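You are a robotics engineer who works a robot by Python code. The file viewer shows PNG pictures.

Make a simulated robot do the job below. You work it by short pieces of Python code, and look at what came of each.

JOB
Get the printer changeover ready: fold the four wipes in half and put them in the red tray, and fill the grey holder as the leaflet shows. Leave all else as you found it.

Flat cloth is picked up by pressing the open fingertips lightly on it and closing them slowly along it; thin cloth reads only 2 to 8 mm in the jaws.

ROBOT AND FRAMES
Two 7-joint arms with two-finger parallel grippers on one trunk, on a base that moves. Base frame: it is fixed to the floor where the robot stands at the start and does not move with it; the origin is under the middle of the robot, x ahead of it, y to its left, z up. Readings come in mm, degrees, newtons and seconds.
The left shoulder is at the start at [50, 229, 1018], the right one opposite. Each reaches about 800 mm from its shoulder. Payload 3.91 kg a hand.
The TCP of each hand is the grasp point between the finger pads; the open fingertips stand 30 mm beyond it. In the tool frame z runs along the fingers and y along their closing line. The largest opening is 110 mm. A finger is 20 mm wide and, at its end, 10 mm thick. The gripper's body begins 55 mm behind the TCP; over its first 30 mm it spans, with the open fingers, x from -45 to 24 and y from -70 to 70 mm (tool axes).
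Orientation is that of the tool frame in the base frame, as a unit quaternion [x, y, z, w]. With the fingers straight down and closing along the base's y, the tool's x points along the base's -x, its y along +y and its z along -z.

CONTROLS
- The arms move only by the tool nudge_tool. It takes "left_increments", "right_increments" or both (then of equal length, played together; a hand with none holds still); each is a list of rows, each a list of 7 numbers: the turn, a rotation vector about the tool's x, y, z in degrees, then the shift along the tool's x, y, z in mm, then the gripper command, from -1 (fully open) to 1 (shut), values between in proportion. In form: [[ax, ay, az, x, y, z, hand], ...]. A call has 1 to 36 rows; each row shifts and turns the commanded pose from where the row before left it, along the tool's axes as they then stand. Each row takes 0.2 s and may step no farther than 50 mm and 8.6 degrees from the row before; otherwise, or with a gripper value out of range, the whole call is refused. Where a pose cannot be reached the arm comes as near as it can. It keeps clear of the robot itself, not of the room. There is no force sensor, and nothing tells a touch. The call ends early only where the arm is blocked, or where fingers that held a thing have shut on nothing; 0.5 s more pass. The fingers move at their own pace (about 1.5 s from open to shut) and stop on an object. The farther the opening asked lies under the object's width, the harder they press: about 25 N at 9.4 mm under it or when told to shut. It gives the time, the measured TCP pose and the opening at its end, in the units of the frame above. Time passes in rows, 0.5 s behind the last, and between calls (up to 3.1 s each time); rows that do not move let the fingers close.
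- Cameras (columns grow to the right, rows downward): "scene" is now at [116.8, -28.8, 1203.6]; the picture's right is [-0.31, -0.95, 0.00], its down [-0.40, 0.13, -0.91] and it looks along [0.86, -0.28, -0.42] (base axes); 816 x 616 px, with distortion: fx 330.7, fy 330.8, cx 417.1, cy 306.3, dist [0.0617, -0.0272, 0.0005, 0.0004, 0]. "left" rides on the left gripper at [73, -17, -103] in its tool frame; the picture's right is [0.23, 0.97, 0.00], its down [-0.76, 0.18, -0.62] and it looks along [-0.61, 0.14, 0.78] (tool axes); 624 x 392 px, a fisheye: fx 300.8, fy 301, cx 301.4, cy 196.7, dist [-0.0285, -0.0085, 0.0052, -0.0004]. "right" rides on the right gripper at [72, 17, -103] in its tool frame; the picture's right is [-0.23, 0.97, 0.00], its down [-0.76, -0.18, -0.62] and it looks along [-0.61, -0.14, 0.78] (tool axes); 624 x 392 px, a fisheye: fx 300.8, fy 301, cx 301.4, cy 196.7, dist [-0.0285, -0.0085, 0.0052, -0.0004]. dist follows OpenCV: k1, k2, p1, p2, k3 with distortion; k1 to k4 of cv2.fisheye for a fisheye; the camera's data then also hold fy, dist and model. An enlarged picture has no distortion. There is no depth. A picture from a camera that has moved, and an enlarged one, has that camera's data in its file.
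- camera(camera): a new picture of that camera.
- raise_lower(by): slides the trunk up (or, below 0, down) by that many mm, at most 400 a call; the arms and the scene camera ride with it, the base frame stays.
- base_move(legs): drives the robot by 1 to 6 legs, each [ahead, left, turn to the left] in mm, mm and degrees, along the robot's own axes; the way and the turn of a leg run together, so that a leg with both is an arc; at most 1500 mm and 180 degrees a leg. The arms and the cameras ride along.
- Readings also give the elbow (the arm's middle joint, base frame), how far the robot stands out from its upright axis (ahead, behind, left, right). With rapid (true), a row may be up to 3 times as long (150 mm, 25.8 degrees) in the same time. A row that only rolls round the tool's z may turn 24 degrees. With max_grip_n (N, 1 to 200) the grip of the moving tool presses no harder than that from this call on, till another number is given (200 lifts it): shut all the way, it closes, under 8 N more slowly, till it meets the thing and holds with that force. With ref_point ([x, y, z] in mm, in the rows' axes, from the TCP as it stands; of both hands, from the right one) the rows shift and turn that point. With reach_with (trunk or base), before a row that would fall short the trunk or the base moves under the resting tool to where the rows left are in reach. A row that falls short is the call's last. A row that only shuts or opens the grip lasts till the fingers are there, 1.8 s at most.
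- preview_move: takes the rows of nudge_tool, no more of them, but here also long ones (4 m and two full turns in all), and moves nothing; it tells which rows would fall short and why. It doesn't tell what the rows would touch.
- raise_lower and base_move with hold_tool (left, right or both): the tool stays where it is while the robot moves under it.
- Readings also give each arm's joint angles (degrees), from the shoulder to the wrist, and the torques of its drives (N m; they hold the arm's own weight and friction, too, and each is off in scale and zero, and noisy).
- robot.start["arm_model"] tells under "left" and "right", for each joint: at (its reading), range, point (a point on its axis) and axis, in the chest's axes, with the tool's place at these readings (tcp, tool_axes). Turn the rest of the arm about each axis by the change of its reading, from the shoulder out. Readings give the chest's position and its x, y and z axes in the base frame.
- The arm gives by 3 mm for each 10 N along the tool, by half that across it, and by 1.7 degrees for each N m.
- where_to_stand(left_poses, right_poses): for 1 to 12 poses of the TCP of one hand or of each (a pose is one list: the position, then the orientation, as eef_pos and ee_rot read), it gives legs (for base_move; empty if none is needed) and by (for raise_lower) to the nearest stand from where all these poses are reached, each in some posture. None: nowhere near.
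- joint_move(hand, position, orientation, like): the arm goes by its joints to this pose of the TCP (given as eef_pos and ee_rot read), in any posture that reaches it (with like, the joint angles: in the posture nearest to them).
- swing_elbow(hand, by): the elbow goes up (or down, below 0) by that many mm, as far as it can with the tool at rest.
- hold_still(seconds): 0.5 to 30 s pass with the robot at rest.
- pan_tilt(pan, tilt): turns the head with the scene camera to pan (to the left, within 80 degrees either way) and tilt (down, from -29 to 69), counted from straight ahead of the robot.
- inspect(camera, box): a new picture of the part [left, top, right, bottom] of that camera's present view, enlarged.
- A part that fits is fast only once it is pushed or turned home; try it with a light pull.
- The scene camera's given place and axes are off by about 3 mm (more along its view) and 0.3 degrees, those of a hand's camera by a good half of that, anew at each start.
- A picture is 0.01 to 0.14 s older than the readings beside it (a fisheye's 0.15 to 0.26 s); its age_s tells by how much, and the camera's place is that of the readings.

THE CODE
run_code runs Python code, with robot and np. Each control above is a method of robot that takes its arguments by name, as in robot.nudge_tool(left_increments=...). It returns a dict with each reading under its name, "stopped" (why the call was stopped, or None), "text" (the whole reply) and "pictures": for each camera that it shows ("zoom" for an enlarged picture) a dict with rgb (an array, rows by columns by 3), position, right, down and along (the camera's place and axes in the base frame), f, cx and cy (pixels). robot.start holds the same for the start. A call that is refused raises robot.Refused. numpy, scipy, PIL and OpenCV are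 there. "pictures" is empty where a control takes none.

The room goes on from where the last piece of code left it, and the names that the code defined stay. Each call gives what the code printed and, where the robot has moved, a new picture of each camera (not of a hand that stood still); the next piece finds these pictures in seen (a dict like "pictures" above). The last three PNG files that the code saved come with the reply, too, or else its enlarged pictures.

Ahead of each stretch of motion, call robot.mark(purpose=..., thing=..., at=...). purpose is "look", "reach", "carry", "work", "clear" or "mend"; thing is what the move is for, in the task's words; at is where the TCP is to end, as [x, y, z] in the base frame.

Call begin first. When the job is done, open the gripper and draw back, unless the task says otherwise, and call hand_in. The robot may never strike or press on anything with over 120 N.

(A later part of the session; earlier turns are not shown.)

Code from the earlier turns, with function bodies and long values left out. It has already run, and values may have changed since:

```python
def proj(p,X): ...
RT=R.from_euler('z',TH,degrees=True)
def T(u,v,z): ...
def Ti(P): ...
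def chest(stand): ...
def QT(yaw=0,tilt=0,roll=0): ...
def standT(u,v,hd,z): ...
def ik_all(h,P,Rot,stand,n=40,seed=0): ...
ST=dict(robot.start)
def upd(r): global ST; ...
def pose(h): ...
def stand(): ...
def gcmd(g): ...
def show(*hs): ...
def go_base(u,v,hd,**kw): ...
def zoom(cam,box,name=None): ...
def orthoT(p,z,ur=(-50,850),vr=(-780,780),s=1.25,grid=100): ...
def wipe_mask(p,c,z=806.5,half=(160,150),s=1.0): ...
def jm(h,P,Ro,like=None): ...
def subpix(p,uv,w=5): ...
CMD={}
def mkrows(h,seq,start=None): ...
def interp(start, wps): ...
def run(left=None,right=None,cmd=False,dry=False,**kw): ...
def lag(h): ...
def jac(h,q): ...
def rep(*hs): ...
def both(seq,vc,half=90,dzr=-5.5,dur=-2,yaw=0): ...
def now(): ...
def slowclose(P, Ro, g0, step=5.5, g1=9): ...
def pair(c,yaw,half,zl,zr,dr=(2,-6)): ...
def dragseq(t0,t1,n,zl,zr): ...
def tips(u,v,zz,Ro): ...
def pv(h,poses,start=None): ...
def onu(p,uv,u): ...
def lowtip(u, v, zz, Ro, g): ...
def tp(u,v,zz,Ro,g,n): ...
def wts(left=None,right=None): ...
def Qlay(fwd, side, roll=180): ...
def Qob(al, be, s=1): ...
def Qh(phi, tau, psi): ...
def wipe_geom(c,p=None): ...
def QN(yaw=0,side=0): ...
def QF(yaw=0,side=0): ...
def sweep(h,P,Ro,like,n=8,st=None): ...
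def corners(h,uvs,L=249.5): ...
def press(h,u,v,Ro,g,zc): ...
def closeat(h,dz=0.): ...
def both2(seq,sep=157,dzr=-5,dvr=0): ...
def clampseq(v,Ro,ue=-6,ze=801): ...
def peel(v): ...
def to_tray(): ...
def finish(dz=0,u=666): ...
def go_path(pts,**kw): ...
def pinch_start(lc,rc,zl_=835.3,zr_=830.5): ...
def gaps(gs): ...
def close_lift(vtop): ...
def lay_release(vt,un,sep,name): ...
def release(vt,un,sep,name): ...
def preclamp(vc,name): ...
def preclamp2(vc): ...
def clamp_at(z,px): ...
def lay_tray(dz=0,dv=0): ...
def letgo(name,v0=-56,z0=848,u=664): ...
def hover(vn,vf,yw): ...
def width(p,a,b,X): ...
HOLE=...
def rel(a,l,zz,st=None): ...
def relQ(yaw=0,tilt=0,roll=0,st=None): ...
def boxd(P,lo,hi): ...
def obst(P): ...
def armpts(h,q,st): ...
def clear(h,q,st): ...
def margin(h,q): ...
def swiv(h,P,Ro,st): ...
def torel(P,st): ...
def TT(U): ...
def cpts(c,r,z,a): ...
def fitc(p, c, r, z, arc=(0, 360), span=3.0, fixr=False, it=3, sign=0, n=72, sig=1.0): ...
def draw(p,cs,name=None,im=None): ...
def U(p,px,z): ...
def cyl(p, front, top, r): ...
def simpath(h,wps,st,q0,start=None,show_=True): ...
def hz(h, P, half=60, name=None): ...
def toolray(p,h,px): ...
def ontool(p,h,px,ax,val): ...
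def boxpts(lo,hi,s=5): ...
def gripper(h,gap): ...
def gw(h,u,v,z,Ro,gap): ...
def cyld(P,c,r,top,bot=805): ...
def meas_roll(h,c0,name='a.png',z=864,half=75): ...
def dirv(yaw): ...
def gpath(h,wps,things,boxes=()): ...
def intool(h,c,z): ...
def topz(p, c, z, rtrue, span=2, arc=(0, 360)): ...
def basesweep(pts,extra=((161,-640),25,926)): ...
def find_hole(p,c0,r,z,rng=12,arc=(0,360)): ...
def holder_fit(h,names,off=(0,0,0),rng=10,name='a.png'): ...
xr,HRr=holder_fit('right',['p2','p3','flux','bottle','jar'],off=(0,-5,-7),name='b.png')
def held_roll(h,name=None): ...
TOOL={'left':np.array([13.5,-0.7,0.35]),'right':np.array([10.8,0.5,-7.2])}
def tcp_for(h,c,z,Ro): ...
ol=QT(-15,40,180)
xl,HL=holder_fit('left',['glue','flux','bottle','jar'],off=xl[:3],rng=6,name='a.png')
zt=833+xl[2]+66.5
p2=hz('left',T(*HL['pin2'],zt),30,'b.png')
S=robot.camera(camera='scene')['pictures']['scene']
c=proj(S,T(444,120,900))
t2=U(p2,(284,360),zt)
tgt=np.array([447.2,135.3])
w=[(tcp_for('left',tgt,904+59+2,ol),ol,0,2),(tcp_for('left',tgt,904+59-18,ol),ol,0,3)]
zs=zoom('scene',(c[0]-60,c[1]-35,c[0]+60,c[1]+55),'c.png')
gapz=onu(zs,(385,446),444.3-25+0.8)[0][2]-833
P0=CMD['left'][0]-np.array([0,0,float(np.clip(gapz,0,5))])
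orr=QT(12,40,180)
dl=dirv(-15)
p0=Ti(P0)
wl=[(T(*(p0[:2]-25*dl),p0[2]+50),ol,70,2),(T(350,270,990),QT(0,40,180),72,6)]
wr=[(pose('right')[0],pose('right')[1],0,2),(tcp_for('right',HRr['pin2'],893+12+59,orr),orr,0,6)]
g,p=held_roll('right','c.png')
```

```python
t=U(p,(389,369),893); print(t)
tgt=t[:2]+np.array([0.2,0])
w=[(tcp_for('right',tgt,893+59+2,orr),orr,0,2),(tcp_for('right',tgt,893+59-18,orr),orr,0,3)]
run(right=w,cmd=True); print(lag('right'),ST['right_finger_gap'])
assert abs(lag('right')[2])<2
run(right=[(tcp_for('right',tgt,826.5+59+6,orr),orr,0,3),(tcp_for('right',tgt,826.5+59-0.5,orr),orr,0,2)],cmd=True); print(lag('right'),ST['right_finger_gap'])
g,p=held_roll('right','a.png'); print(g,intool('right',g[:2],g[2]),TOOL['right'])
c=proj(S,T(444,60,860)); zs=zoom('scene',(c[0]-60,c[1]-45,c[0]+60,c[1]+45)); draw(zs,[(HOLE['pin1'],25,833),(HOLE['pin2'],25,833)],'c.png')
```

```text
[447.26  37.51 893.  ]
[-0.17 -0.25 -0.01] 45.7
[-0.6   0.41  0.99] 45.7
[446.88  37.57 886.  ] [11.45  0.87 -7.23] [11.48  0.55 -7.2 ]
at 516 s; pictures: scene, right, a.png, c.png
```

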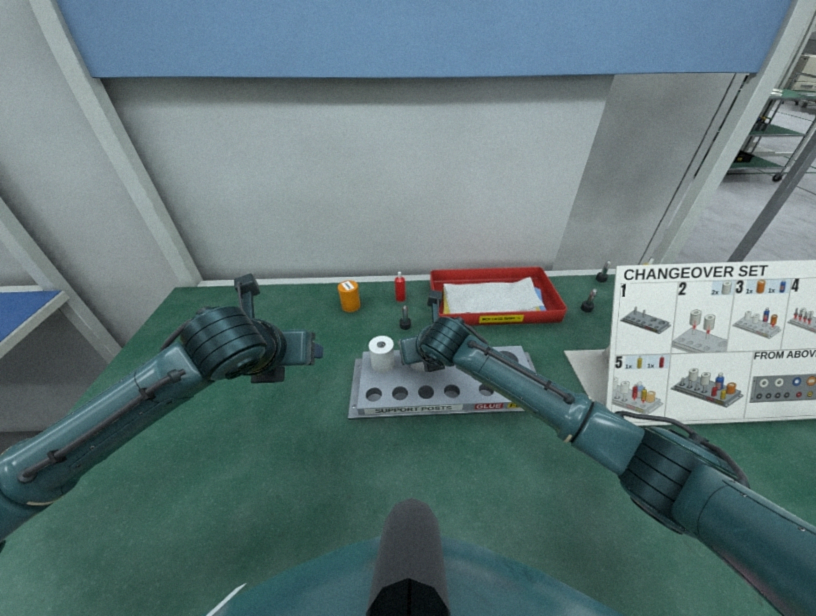

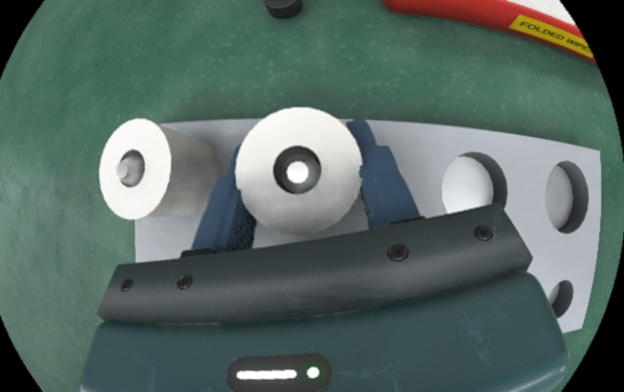

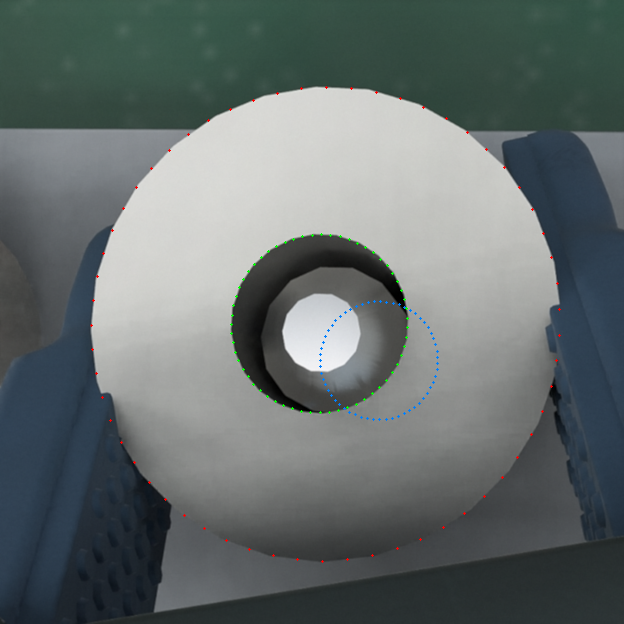

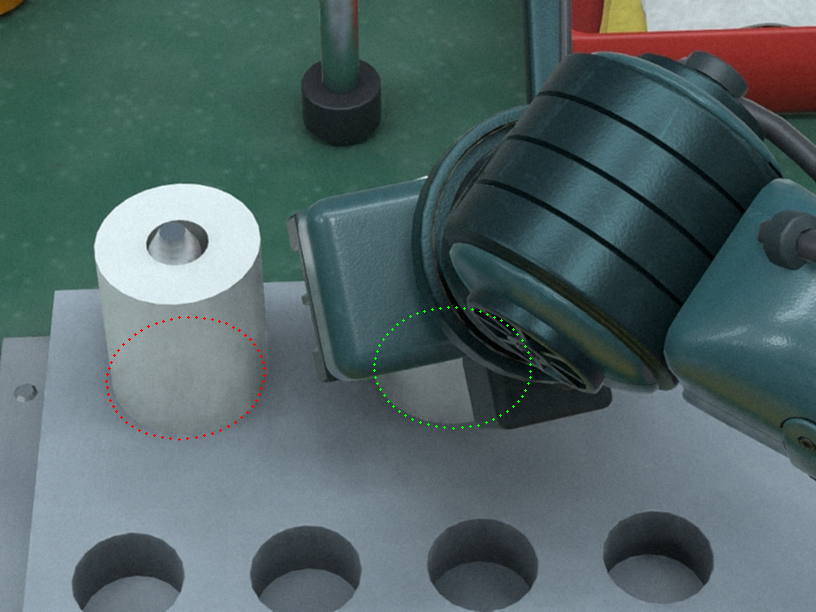

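```python
robot.mark(purpose='clear',thing='white roll on right pin',at=[float(a) for a in rel(430,-150,1010)])
P0=CMD['right'][0]+np.array([0,0,0.7]); p0=Ti(P0); dr=dirv(12)
run(right=[(P0,orr,62,1)],cmd=True)
run(right=[(T(*(p0[:2]-25*dr),p0[2]+52),orr,62,2),(rel(430,-150,1010),relQ(5,40,180),66,5)],cmd=True)
S=robot.camera(camera='scene')['pictures']['scene']
c=proj(S,T(660,150,840)); ZJ=zoom('scene',(c[0]-64,c[1]-48,c[0]+64,c[1]+48),'a.png')
c=proj(S,T(420,0,840)); ZP=zoom('scene',(c[0]-110,c[1]-83,c[0]+110,c[1]+83),'b.png')
for s_ in [(-212,80,-50,1165),(-212,110,-45,1150)]:
    st=standT(*s_); print(s_)
    q=simpath('left',[(T(480,80,990),QT(-20,42,180),0,7),(T(640,222,915),QT(0,42,180),0,5),(T(670,225,858),QT(0,42,180),0,2)],st,ST['left_joint angles'])
    q=simpath('left',[(T(640,200,980),QT(0,42,180),0,3),(T(440,-135,950),QT(-30,42,180),0,9),(T(440,-135,868),QT(-30,42,180),0,2)],st,q)
```

```text
(-212, 80, -50, 1165)
left q [  30.   68.  -32.   48.   54.  -40. -147.] err 0.2 marg 18 {'leaf': 176, 'upr': 720, 'sign': 207, 'wb': 999, 'cab': 524, 'tab': 58}
left q [  38.   48.  -44.   92.   25.  -67. -124.] err 0.1 marg 31 {'leaf': 99, 'upr': 621, 'sign': 162, 'wb': 999, 'cab': 534, 'tab': 68}
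(-212, 110, -45, 1150)
left q [  42.   55.  -24.   46.   38.  -49. -151.] err 0.1 marg 20 {'leaf': 216, 'upr': 757, 'sign': 207, 'wb': 999, 'cab': 524, 'tab': 58}
left q [  44.   34.  -42.   83.   21.  -70. -133.] err 0.1 marg 24 {'leaf': 99, 'upr': 621, 'sign': 162, 'wb': 999, 'cab': 534, 'tab': 68}
at 518 s; pictures: scene, right, a.png, b.png
```

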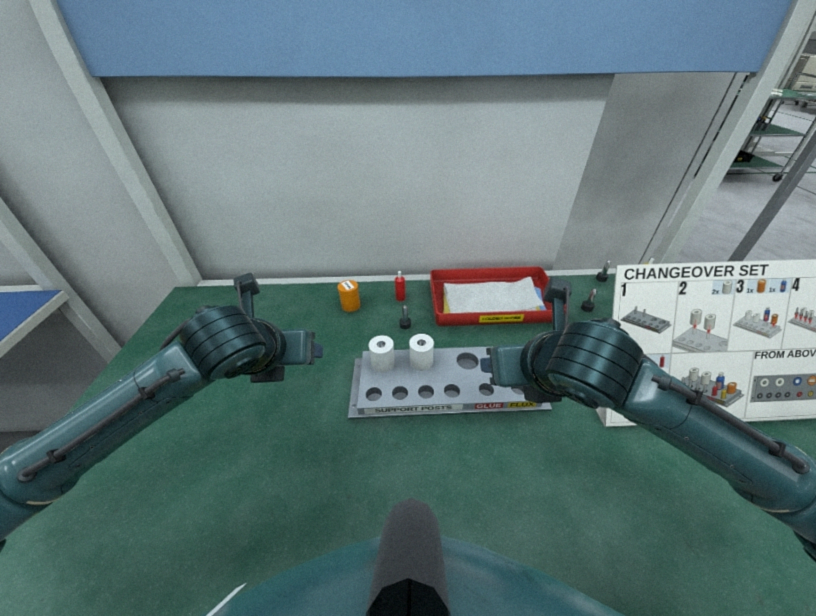

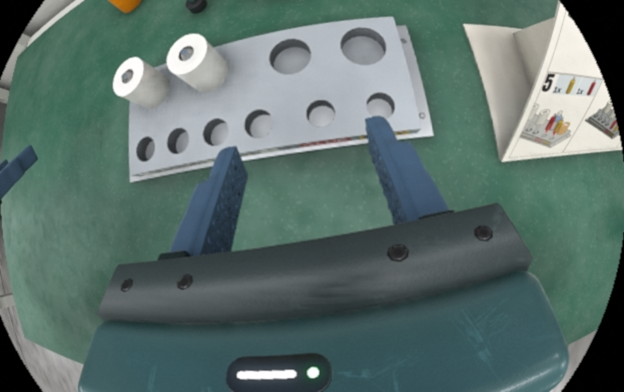

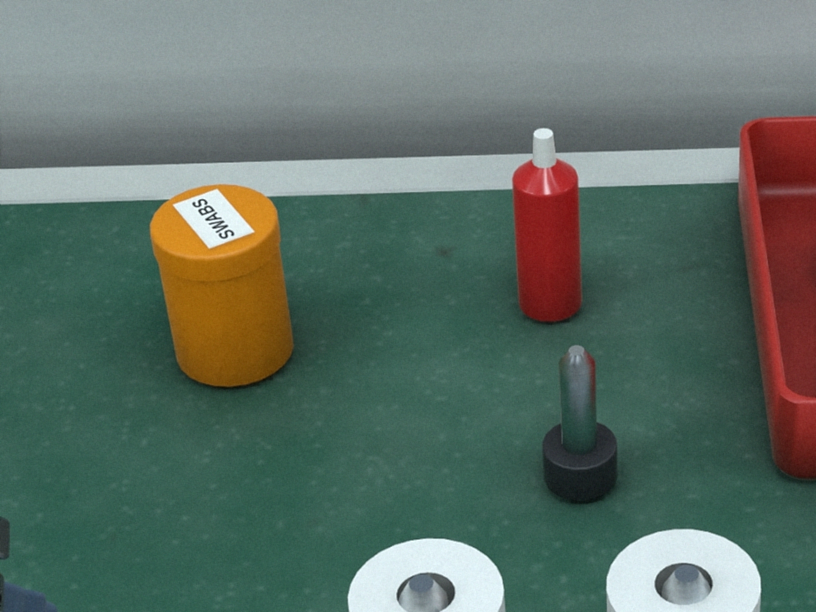

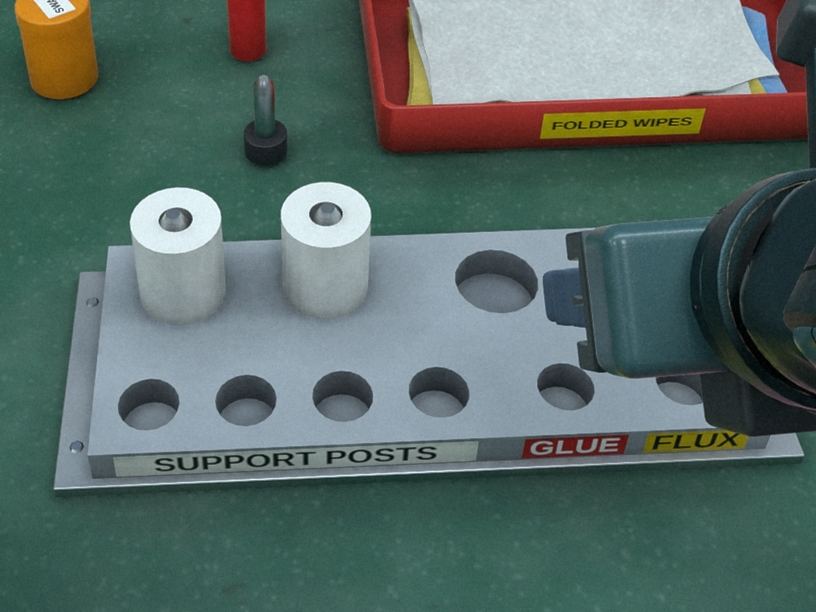

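```python
print('jar',cyl(ZJ,(237,387),(215,221),23)); print('red',cyl(ZJ,(551,323),(543,134),13)); print('A',cyl(ZJ,(581,502),(576,350),14.5))
cj=fitc(ZJ,U(ZJ,(215,221),872),24,872,arc=(-110,110)); print('jar top',cj)
cb=fitc(ZJ,cj[0],23,805,arc=(110,250),span=4); print('jar bottom',cb)
cr=fitc(ZJ,(707,91),13,805,arc=(110,250),span=5); print('red bottom',cr)
ca=fitc(ZJ,(595,79),14.5,805,arc=(110,250),span=5); print('A bottom',ca)
draw(ZJ,[(cj[0],cj[1],872),(cb[0],cb[1],805),(cr[0],cr[1],805),(ca[0],ca[1],805)],'a.png')
JAR=cj[0]+np.array([4,2])
robot.mark(purpose='reach',thing='orange jar',at=[float(a) for a in T(JAR[0]-7,JAR[1],862)])
go_path([(-214,87,-3),(-214,95,-48)])
upd(robot.raise_lower(by=-65,hold_tool='left'))
show()
oj=QT(0,42,180)
w=[(T(470,70,985),QT(-20,42,180),70,7),(T(JAR[0]-35,JAR[1],922),oj,70,5)]
simpath('left',w,stand(),ST['left_joint angles'])
run(left=w)
show('left')
HJ=hz('left',T(*JAR,877),90,'b.png')
```

```text
jar (array([675.9, 228.6]), array([676.3, 226.3, 875. ]))
red (array([702.6,  91.2]), array([702.5,  91.3, 895.5]))
A (array([591. ,  80.5]), array([591. ,  80.6, 871.5]))
jar top (array([680.63, 227.82]), 25.87, 0.11)
jar bottom (array([679.09, 227.5 ]), 24.83, 0.07)
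red bottom (array([704.8 ,  91.34]), 13.77, 0.08)
A bottom (array([589.52,  80.21]), 14.13, 0.18)
left uvz [ 261.6 -126.2  990.1] zaxis [ 0.45 -0.46 -0.77] gap 70.4 q [41.6, 41.6, -38.5, 126.0, 31.6, -98.2, -127.1] tq [10.54, 2.83, 5.14, 0.76, -0.64, 0.59, 0.01] elb [249. 215. 992.]
right uvz [ -35.1 -327.8  945.4] zaxis [ 0.47 -0.44 -0.77] gap 64.8 q [35.8, 39.0, -47.5, 133.1, 23.6, -96.3, -124.4] tq [9.32, 2.12, 3.88, 3.28, -0.57, 0.42, 0.01] elb [-382. -337.  967.]
stand uv [-214.   95.] hd -47.9 chest z 1161.7 t 523.1
left q [  26.   69.  -16.   63.   45.  -55. -145.] err 0.2 marg 17 {'leaf': 209, 'upr': 737, 'sign': 196, 'wb': 999, 'cab': 544, 'tab': 122}
left uvz [650.2 230.5 924.2] zaxis [ 0.67  0.   -0.74] gap 70.4 q [26.5, 69.1, -16.3, 62.1, 45.8, -54.6, -145.8] tq [8.32, 12.97, 5.38, 0.84, -0.49, 0.62, 0.01] elb [ 248.  351. 1066.]
stand uv [-214.   95.] hd -47.9 chest z 1161.1 t 526.1
at 526 s; pictures: scene, right, left, a.png, b.png
```

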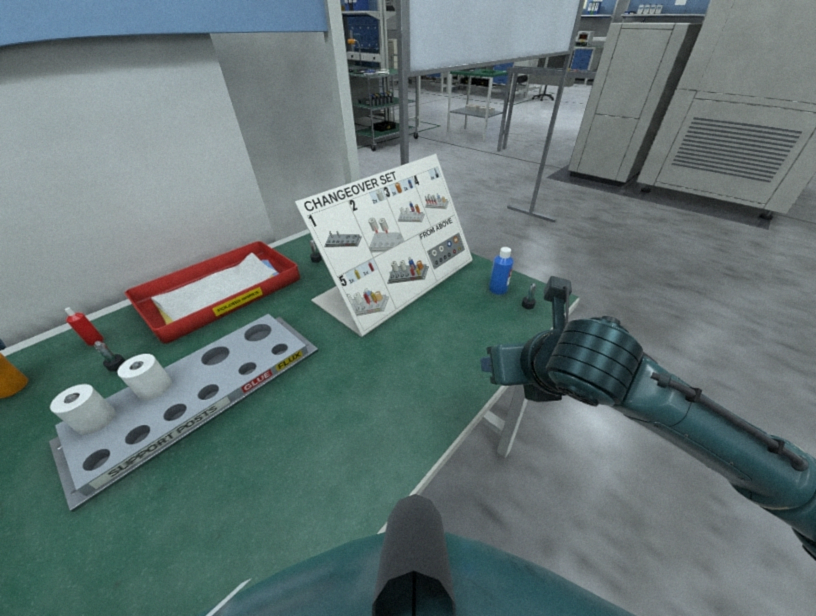

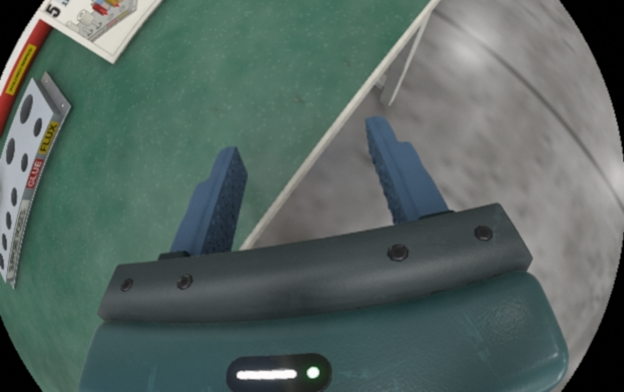

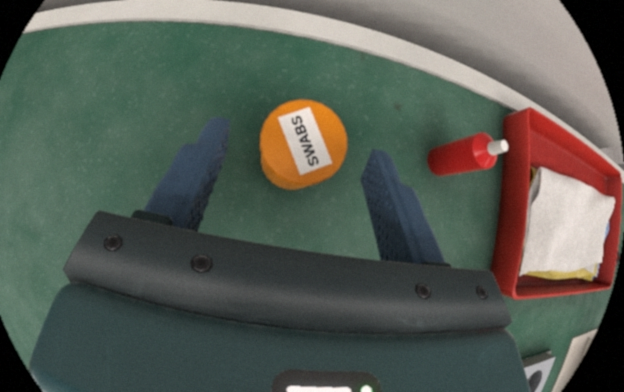

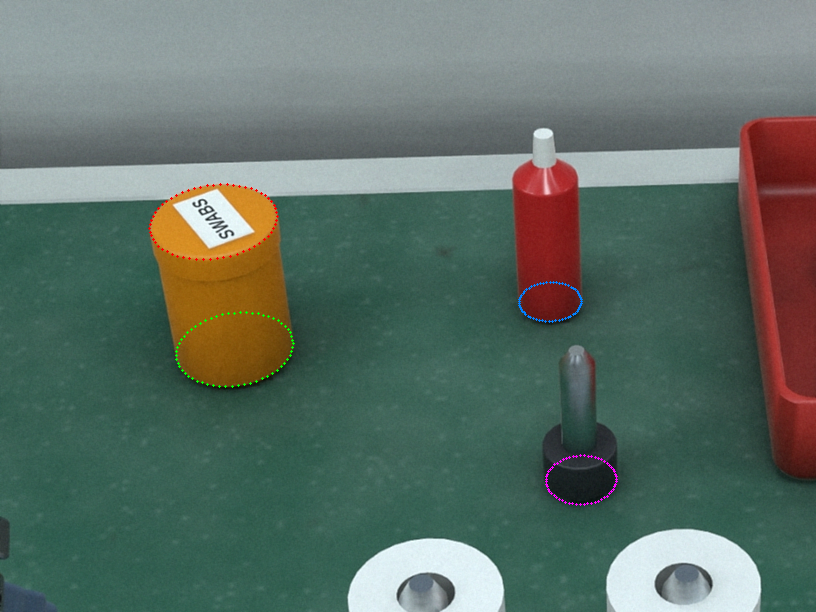

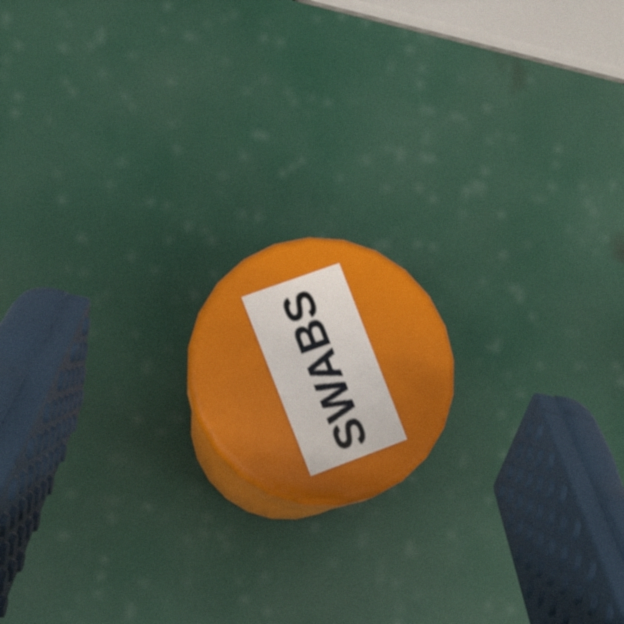

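```python
def rim(h,c,z,r,arc,half=80,name=None,span=3,sign=0):
    p=hz(h,T(c[0],c[1],z),half); c1,r1,e1=fitc(p,c,r,z,arc=arc,span=span,it=4,sign=sign); o=Ti(p['position']); k=r/r1
    g=np.array([*(o[:2]+(c1-o[:2])*k),o[2]+(z-o[2])*k]).round(2)
    if name: draw(p,[(g,r,g[2])],name)
    return g,e1,p
c0=U(HJ,(321,371),877)
gj,e,HJ=rim('left',c0,877,25.6,(-130,80),name='a.png'); print(gj,e)
JAR=gj[:2]; zj=gj[2]; dj=dirv(0)
assert abs(zj-877)<9
w=[(T(*(JAR-16*dj),zj+12),oj,66,2),(T(*(JAR-8*dj),zj-10),oj,66,2)]
run(left=w,cmd=True)
gj,e,HJ=rim('left',JAR,zj,25.6,(-130,80),name='b.png',half=90); print(gj,e,intool('left',gj[:2],gj[2]),lag('left'))
```

```text
[678.86 227.36 881.98] 0.06
[678.02 229.53 880.21] 0.04 [ 9.08 -1.91 -0.7 ] [0.89 0.28 1.62]
at 527 s; pictures: scene, left, a.png, b.png
```

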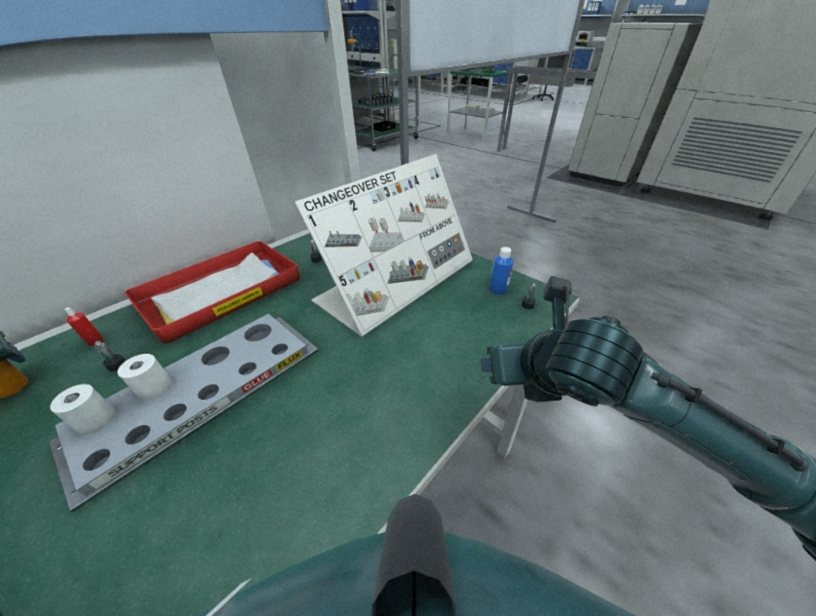

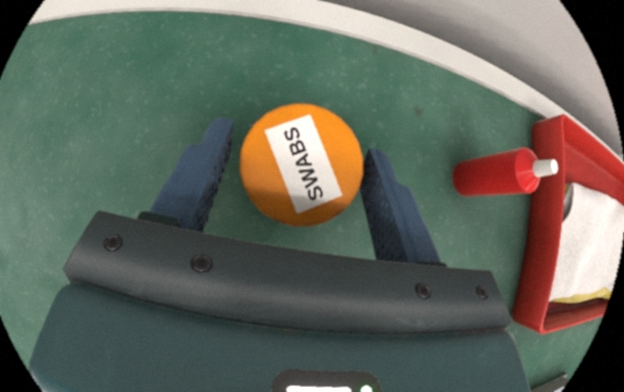

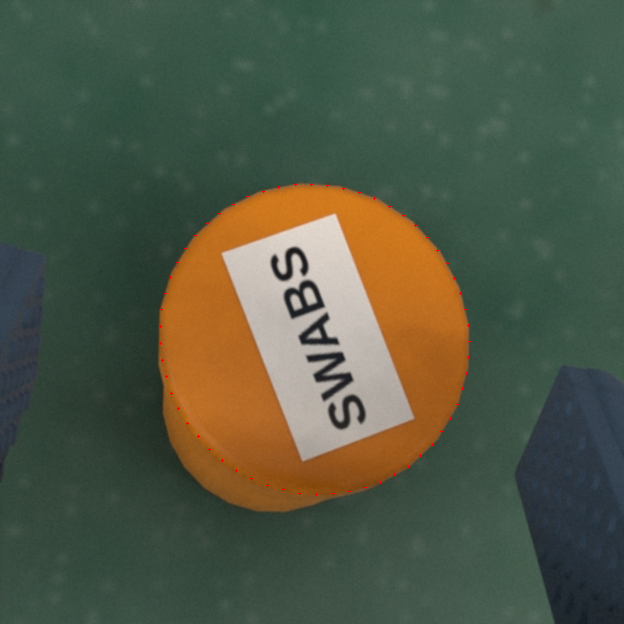

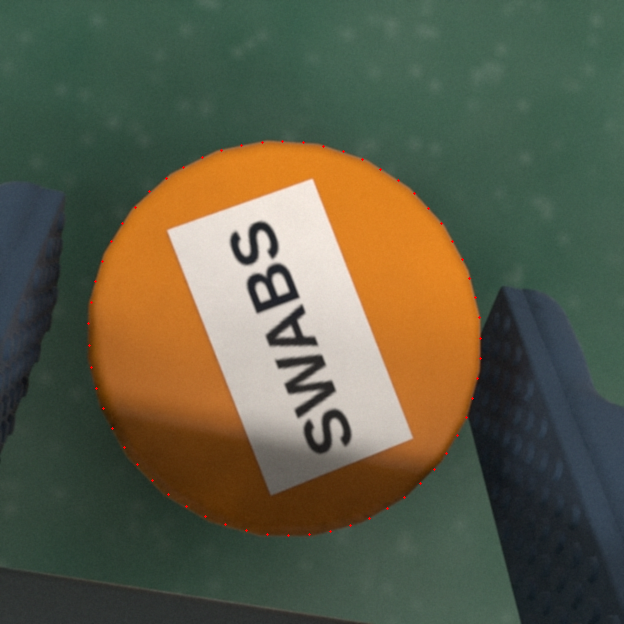

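```python
P0=CMD['left'][0]-np.array([0,0,4.0])
run(left=[(P0,oj,64,1),(P0,oj,0,1)],cmd=True,max_grip_n=20)
print('gap',ST['left_finger_gap'],lag('left')); assert 43<ST['left_finger_gap']<53
gj0,e,HJ=rim('left',gj,gj[2],25.6,[(-45,45),(135,225)],half=90); print(gj0,e)
zpick=Ti(pose('left')[0])[2]
oj2=QT(-28,42,180); p0=Ti(P0)
robot.mark(purpose='carry',thing='orange jar into its hole',at=[float(a) for a in T(443,-132,876)])
w=[(T(p0[0]-8,p0[1]-5,p0[2]+60),oj,0,2),(T(600,150,990),QT(-8,42,180),0,3),(T(450,5,990),QT(-22,42,180),0,5),(T(420,-55,935),oj2,0,3)]
run(left=w,cmd=True)
show('left')
xl,HL=holder_fit('left',['jar','flux'],off=(3,2,5),rng=12,name='a.png')
P,Ro=pose('left'); g=Ti(P+Ro.apply([11,-1.7,-3])); gj,e,HJ=rim('left',g,g[2],25.6,[(-75,15),(105,195)],half=90,name='b.png'); TOOL['left']=intool('left',gj[:2],gj[2]); print(gj,e,TOOL['left'])
```

```text
gap 50.4 [1.09 0.26 2.02]
[677.99 229.47 879.67] 0.04
left uvz [420.  -54.6 935.3] zaxis [ 0.59 -0.31 -0.74] gap 50.2 q [31.2, 54.0, -30.0, 108.4, 29.2, -79.0, -128.0] tq [10.19, 7.06, 6.36, 1.37, -0.59, 0.63, -0.01] elb [ 246.  290. 1008.]
stand uv [-214.   95.] hd -47.9 chest z 1162.1 t 531.7
  jar [ 448.04 -138.87] 26.41 0.04 d [ 3.5 -1.2]
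  flux [ 371.7  -144.39] 15.23 0.1 d [ 3.7 -2.1]
off [ 2.06 -1.79  4.71  0.63] res 0.04
[425.79 -56.17 944.91] 0.05 [10.79 -1.43 -3.19]
at 532 s; pictures: scene, left, a.png, b.png
```

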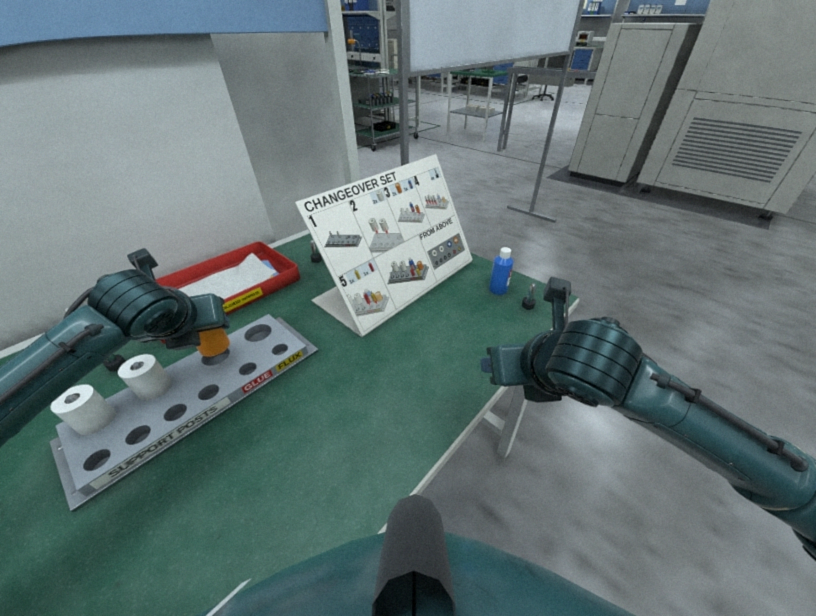

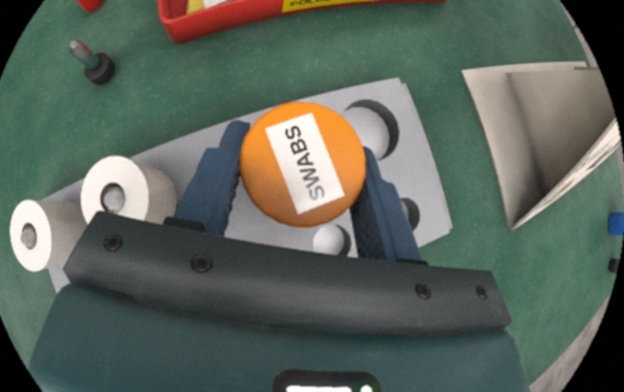

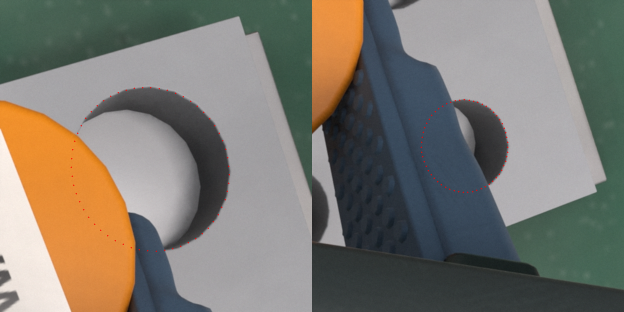

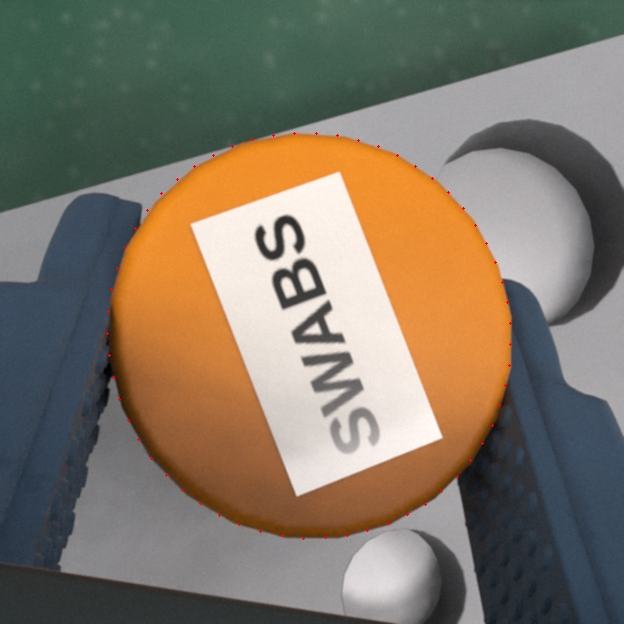

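```python
def chan(p,kind):
    a=p['rgb'].astype(float); q=dict(p)
    v={'orange':a[...,0]-a[...,2],'blue':a[...,2]-a[...,0],'red':a[...,0]-a[...,1],'yellow':(a[...,0]+a[...,1])/2-a[...,2]}[kind]
    q['rgb']=np.repeat(np.clip(v+40,0,255)[...,None],3,2).astype(np.uint8); return q
c1,r1,e1=fitc(chan(HJ,'orange'),gj,25.6,gj[2],span=2,sign=-1); o=Ti(HJ['position']); k=25.6/r1
gj=np.array([*(o[:2]+(c1-o[:2])*k),o[2]+(gj[2]-o[2])*k]); TOOL['left']=intool('left',gj[:2],gj[2]); print(gj,r1,e1,TOOL['left'])
tgt=np.array([448.0,-138.9]); ztop=Ti(P+Ro.apply([10.8,-1.5,-3.2]))[2]-gj[2]; print(ztop)
w=[(tcp_for('left',tgt,838+69+9,oj2),oj2,0,4)]
run(left=w,cmd=True); print(lag('left'))
xl,HL=holder_fit('left',['bottle'],off=(3.3,-1,5),rng=5,name='a.png')
S=robot.camera(camera='scene')['pictures']['scene']; c=proj(S,T(444,-138,850)); zs=zoom('scene',(c[0]-50,c[1]-40,c[0]+50,c[1]+35),'b.png')
```

```text
[425.74 -56.41 944.46] 25.5 0.04 [10.54 -1.19 -2.81]
0.4669499393104388
[ 0.48  0.14 -0.26]
  bottle [447.2  -55.92] 23.39 0.17 d [ 2.7 -3.2]
off [ 2.7  -3.22  5.   -0.  ] res 0.0
at 533 s; pictures: scene, left, a.png, b.png
```

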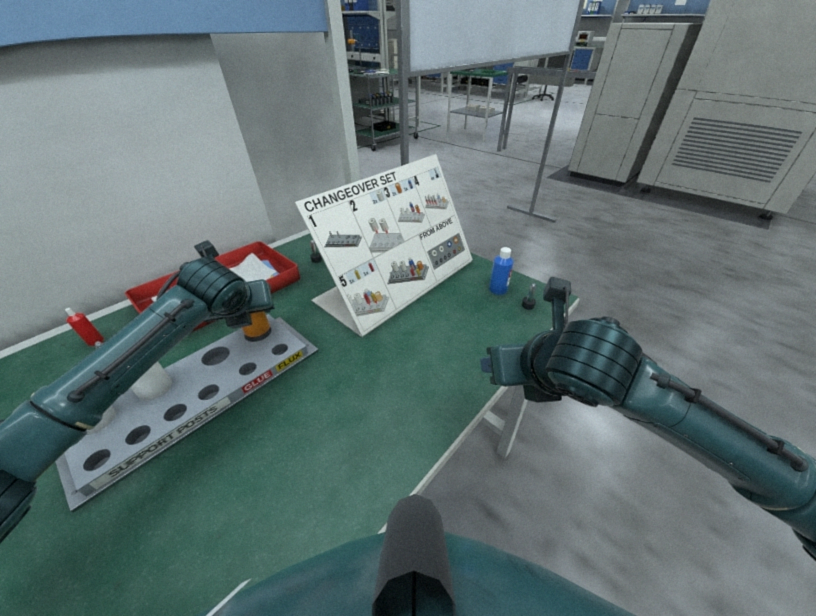

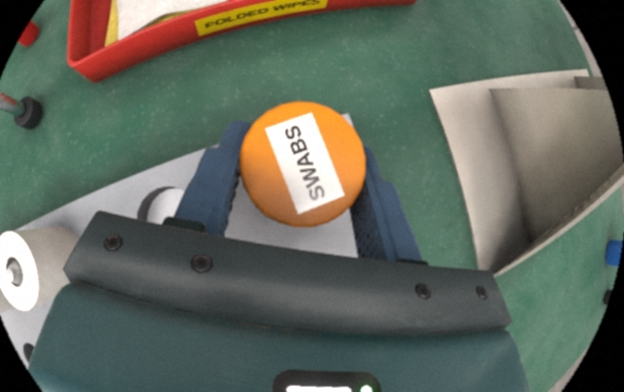

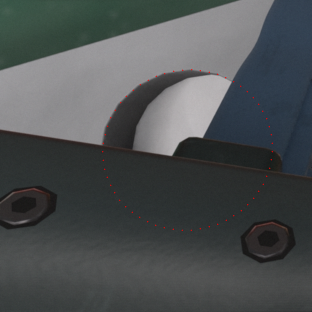

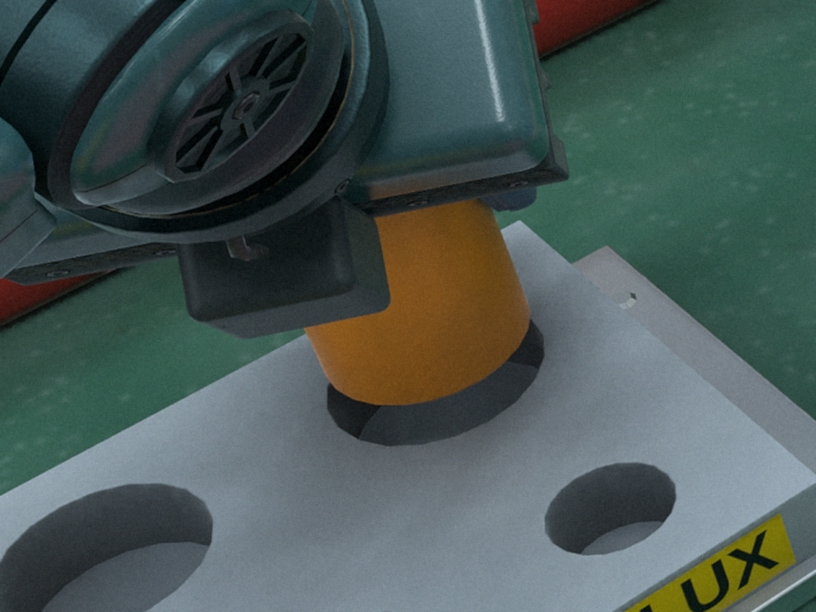

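```python
def view_az(p,c):
    o=Ti(p['position']); return np.degrees(np.arctan2(o[1]-c[1],o[0]-c[0]))
az=view_az(zs,HOLE['jar']); print(az)
hc=fitc(zs,HOLE['jar'],26.2,833,arc=(az-100,az+100),span=2,sign=1); print('hole',hc)
for z in (840,842,844):
    jc=fitc(chan(zs,'orange'),HOLE['jar'],24.5,z,arc=(az-85,az+85),span=3,sign=-1); d=jc[0]-hc[0]
    print(z,jc,'ahead,left',(d@dirv(az+180)).round(2),(d@dirv(az+270)).round(2))
draw(zs,[(hc[0],hc[1],833),(jc[0],jc[1],z)],'a.png')
```

```text
165.8962174135393
hole (array([ 444.39, -140.39]), 26.27, 0.07)
840 (array([ 449.45, -138.82]), 28.25, 0.12) ahead,left 4.52 2.76
842 (array([ 447.61, -142.62]), 24.85, 0.04) ahead,left 3.67 -1.38
844 (array([ 445.12, -141.96]), 24.7, 0.08) ahead,left 1.09 -1.34
at 533 s; pictures: a.png
```

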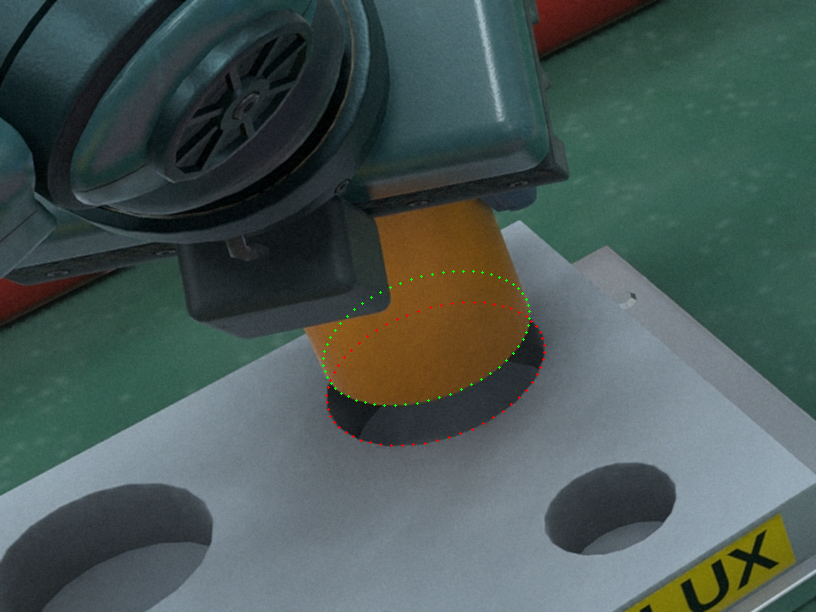

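```python
zr=hz('right',T(446,-145,838),30,'a.png')
az2=view_az(zr,HOLE['jar']); print(az2,Ti(zr['position']))
```

```text
-158.70256555455234 [ -54.19 -332.11 1071.  ]
at 533 s; pictures: a.png
```

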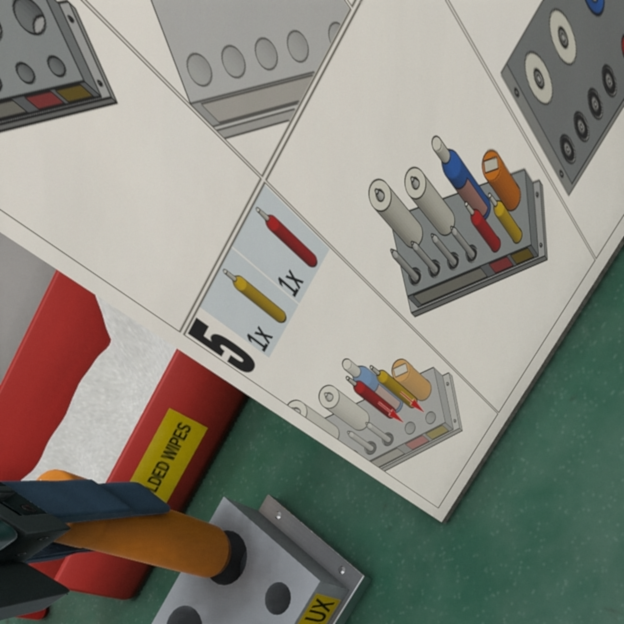

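```python
zr=hz('right',T(446,-147,832),13)
hc2=find_hole(zr,(446,-147),26.2,827,rng=14,arc=(az2-95,az2+95)); print(hc2)
def two(views,hole_z,r,kind,g0):
    # views: (picture, hole centre, hole z); returns offset of the part's bottom from the hole and its gap
    A=[];b=[]
    for p,hc_,z in views:
        az=view_az(p,hc_); o=Ti(p['position']); q=chan(p,kind) if kind else p
        jc=fitc(q,hc_,r,z+g0,arc=(az-85,az+85),span=3.5,sign=-1 if kind else 1,it=4,fixr=True); d=jc[0]-hc_
        k=np.linalg.norm(o[:2]-hc_)/(o[2]-z-g0); a=dirv(az+180); l=dirv(az+270)
        print('  view',round(az),jc,'ahead',(d@a).round(2),'left',(d@l).round(2),'k',round(k,2))
        A+= [[*l,0],[*a,k]]; b+=[d@l,d@a]
    x=np.linalg.lstsq(np.array(A),np.array(b),rcond=None)[0]; print('du,dv,gap',(x+[0,0,g0]).round(2),'res',(np.array(A)@x-b).round(2)); return x+[0,0,g0],jc
x,jc=two([(zs,hc[0],833),(zr,hc2[0],827)],833,24.7,'orange',10.5)
draw(zr,[(hc2[0],hc2[1],827),(jc[0],24.7,837.5)],'a.png')
```

```text
(array([ 437.7 , -150.17]), 26.1, 0.08)
  view 166 (array([ 445.7, -142.1]), 24.7, 0.04) ahead 1.69 left -1.33 k 1.25
  view -160 (array([ 438.23, -151.4 ]), 24.7, 0.07) ahead 0.07 left -1.34 k 2.25
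du,dv,gap [ 1.07 -1.45 10.41] res [ 0.19 -0.41 -0.39  0.23]
at 533 s; pictures: a.png
```

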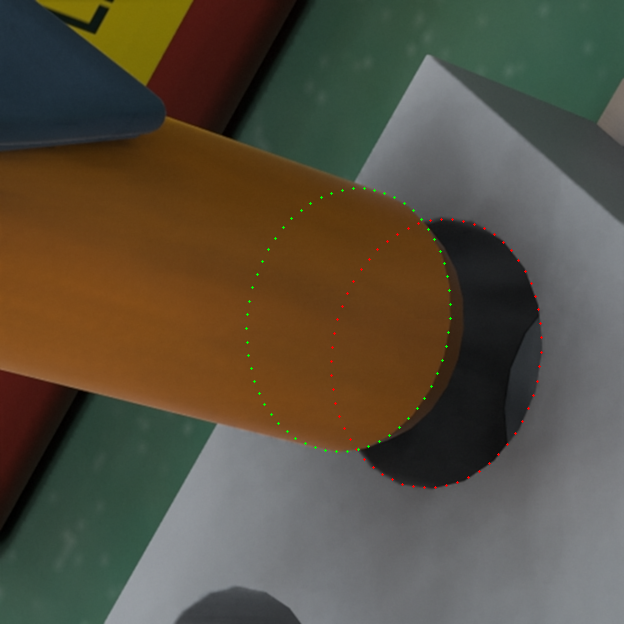

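```python
def dcmd(h,du,dv,dz): return CMD[h][0]+RT.apply([du,dv,dz])
Pa=dcmd('left',-0.9,1.4,-5); Pb=dcmd('left',-0.9,1.4,-17)
run(left=[(Pa,oj2,0,1),(Pb,oj2,0,3)],cmd=True); print(lag('left'),ST['left_finger_gap'])
assert lag('left')[2]<1.5
run(left=[(dcmd('left',0,0,-15),oj2,0,3)],cmd=True); print(lag('left'),Ti(pose('left')[0]))
zs=zoom('scene',(c[0]-50,c[1]-40,c[0]+50,c[1]+35),'b.png')
```

```text
[ 0.39  0.76 -0.66] 50.2
[0.22 0.08 2.74] [ 441.51 -135.68  877.6 ]
at 535 s; pictures: scene, left, b.png
```

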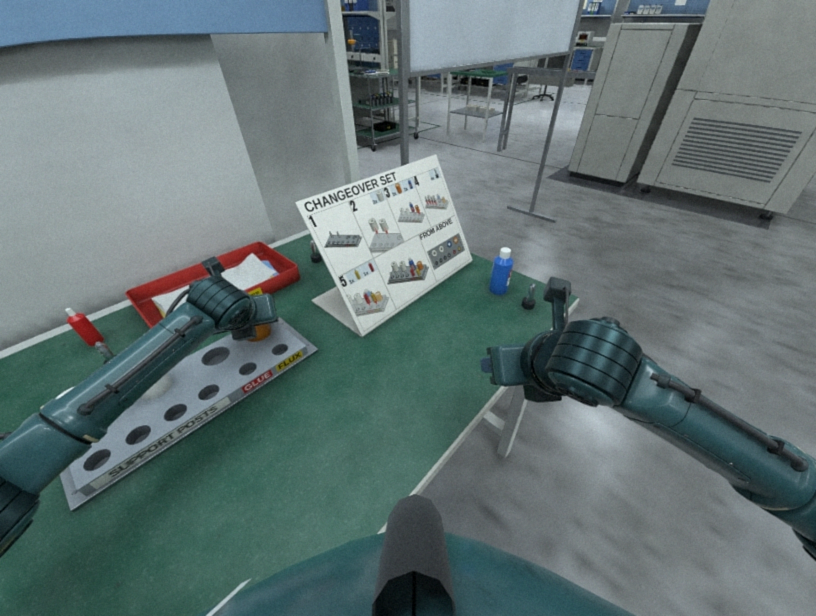

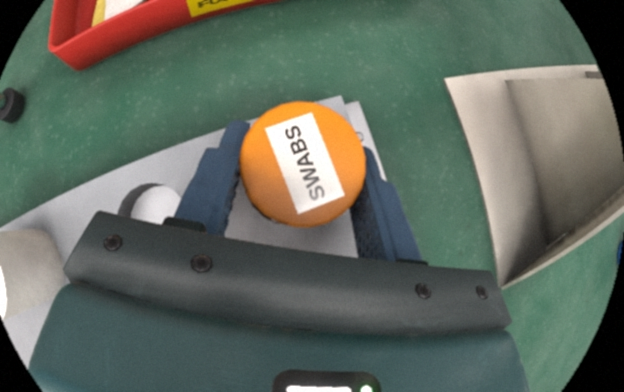

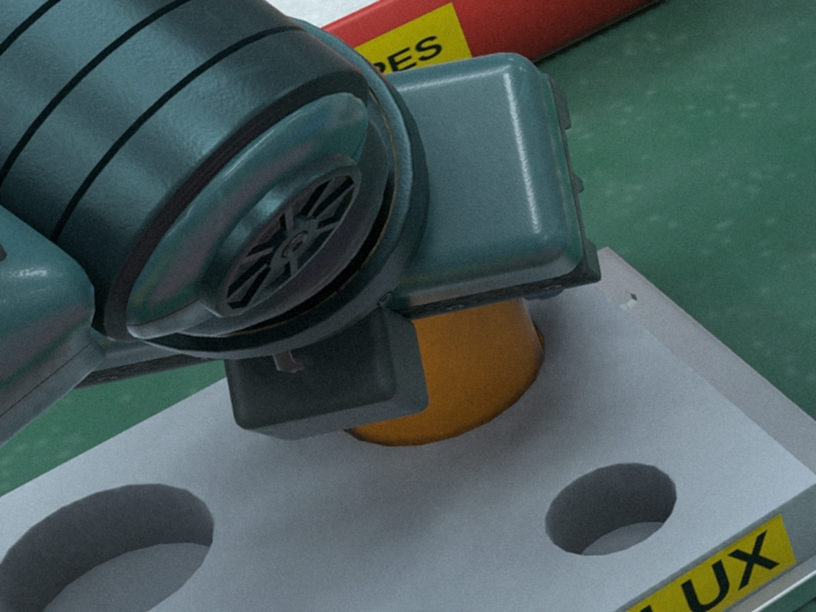

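```python
robot.mark(purpose='clear',thing='orange jar',at=[float(a) for a in rel(420,120,985)])
P0=dcmd('left',0,0,2.2); p0=Ti(P0); d=dirv(-28)
run(left=[(P0,oj2,63,1)],cmd=True)
run(left=[(T(*(p0[:2]-25*d),p0[2]+50),oj2,63,2),(rel(420,120,985),relQ(-10,40,180),44,6)],cmd=True)
show()
S=robot.camera(camera='scene')['pictures']['scene']; c=proj(S,T(120,-635,850)); zb=zoom('scene',(c[0]-64,c[1]-48,c[0]+64,c[1]+48),'a.png')
basesweep([(-345,-430,-15)])
```

```text
left uvz [ 156.8 -135.8  983.7] zaxis [ 0.35 -0.54 -0.77] gap 44.3 q [40.9, 33.4, -46.5, 135.9, 27.9, -104.4, -127.0] tq [9.37, 2.03, 4.44, 1.07, -0.56, 0.65, -0.01] elb [229. 180. 969.]
right uvz [ -35.1 -327.9  944.9] zaxis [ 0.47 -0.44 -0.77] gap 64.8 q [35.7, 39.0, -47.6, 133.1, 23.6, -96.2, -124.4] tq [9.77, 1.79, 4.26, 3.69, -0.44, 0.4, -0.02] elb [-382. -337.  967.]
stand uv [-214.   95.] hd -47.9 chest z 1161.8 t 538.0
(-345, -430, -15) {'leg': [164.0, -524.0], 'base-table': 213, 'base-legs': 432, 'base-foot': 1357, 'leaf': 203, 'upr': 697, 'wb': 999, 'tab': 79, 'bottle': 66}
at 538 s; pictures: scene, left, a.png
```

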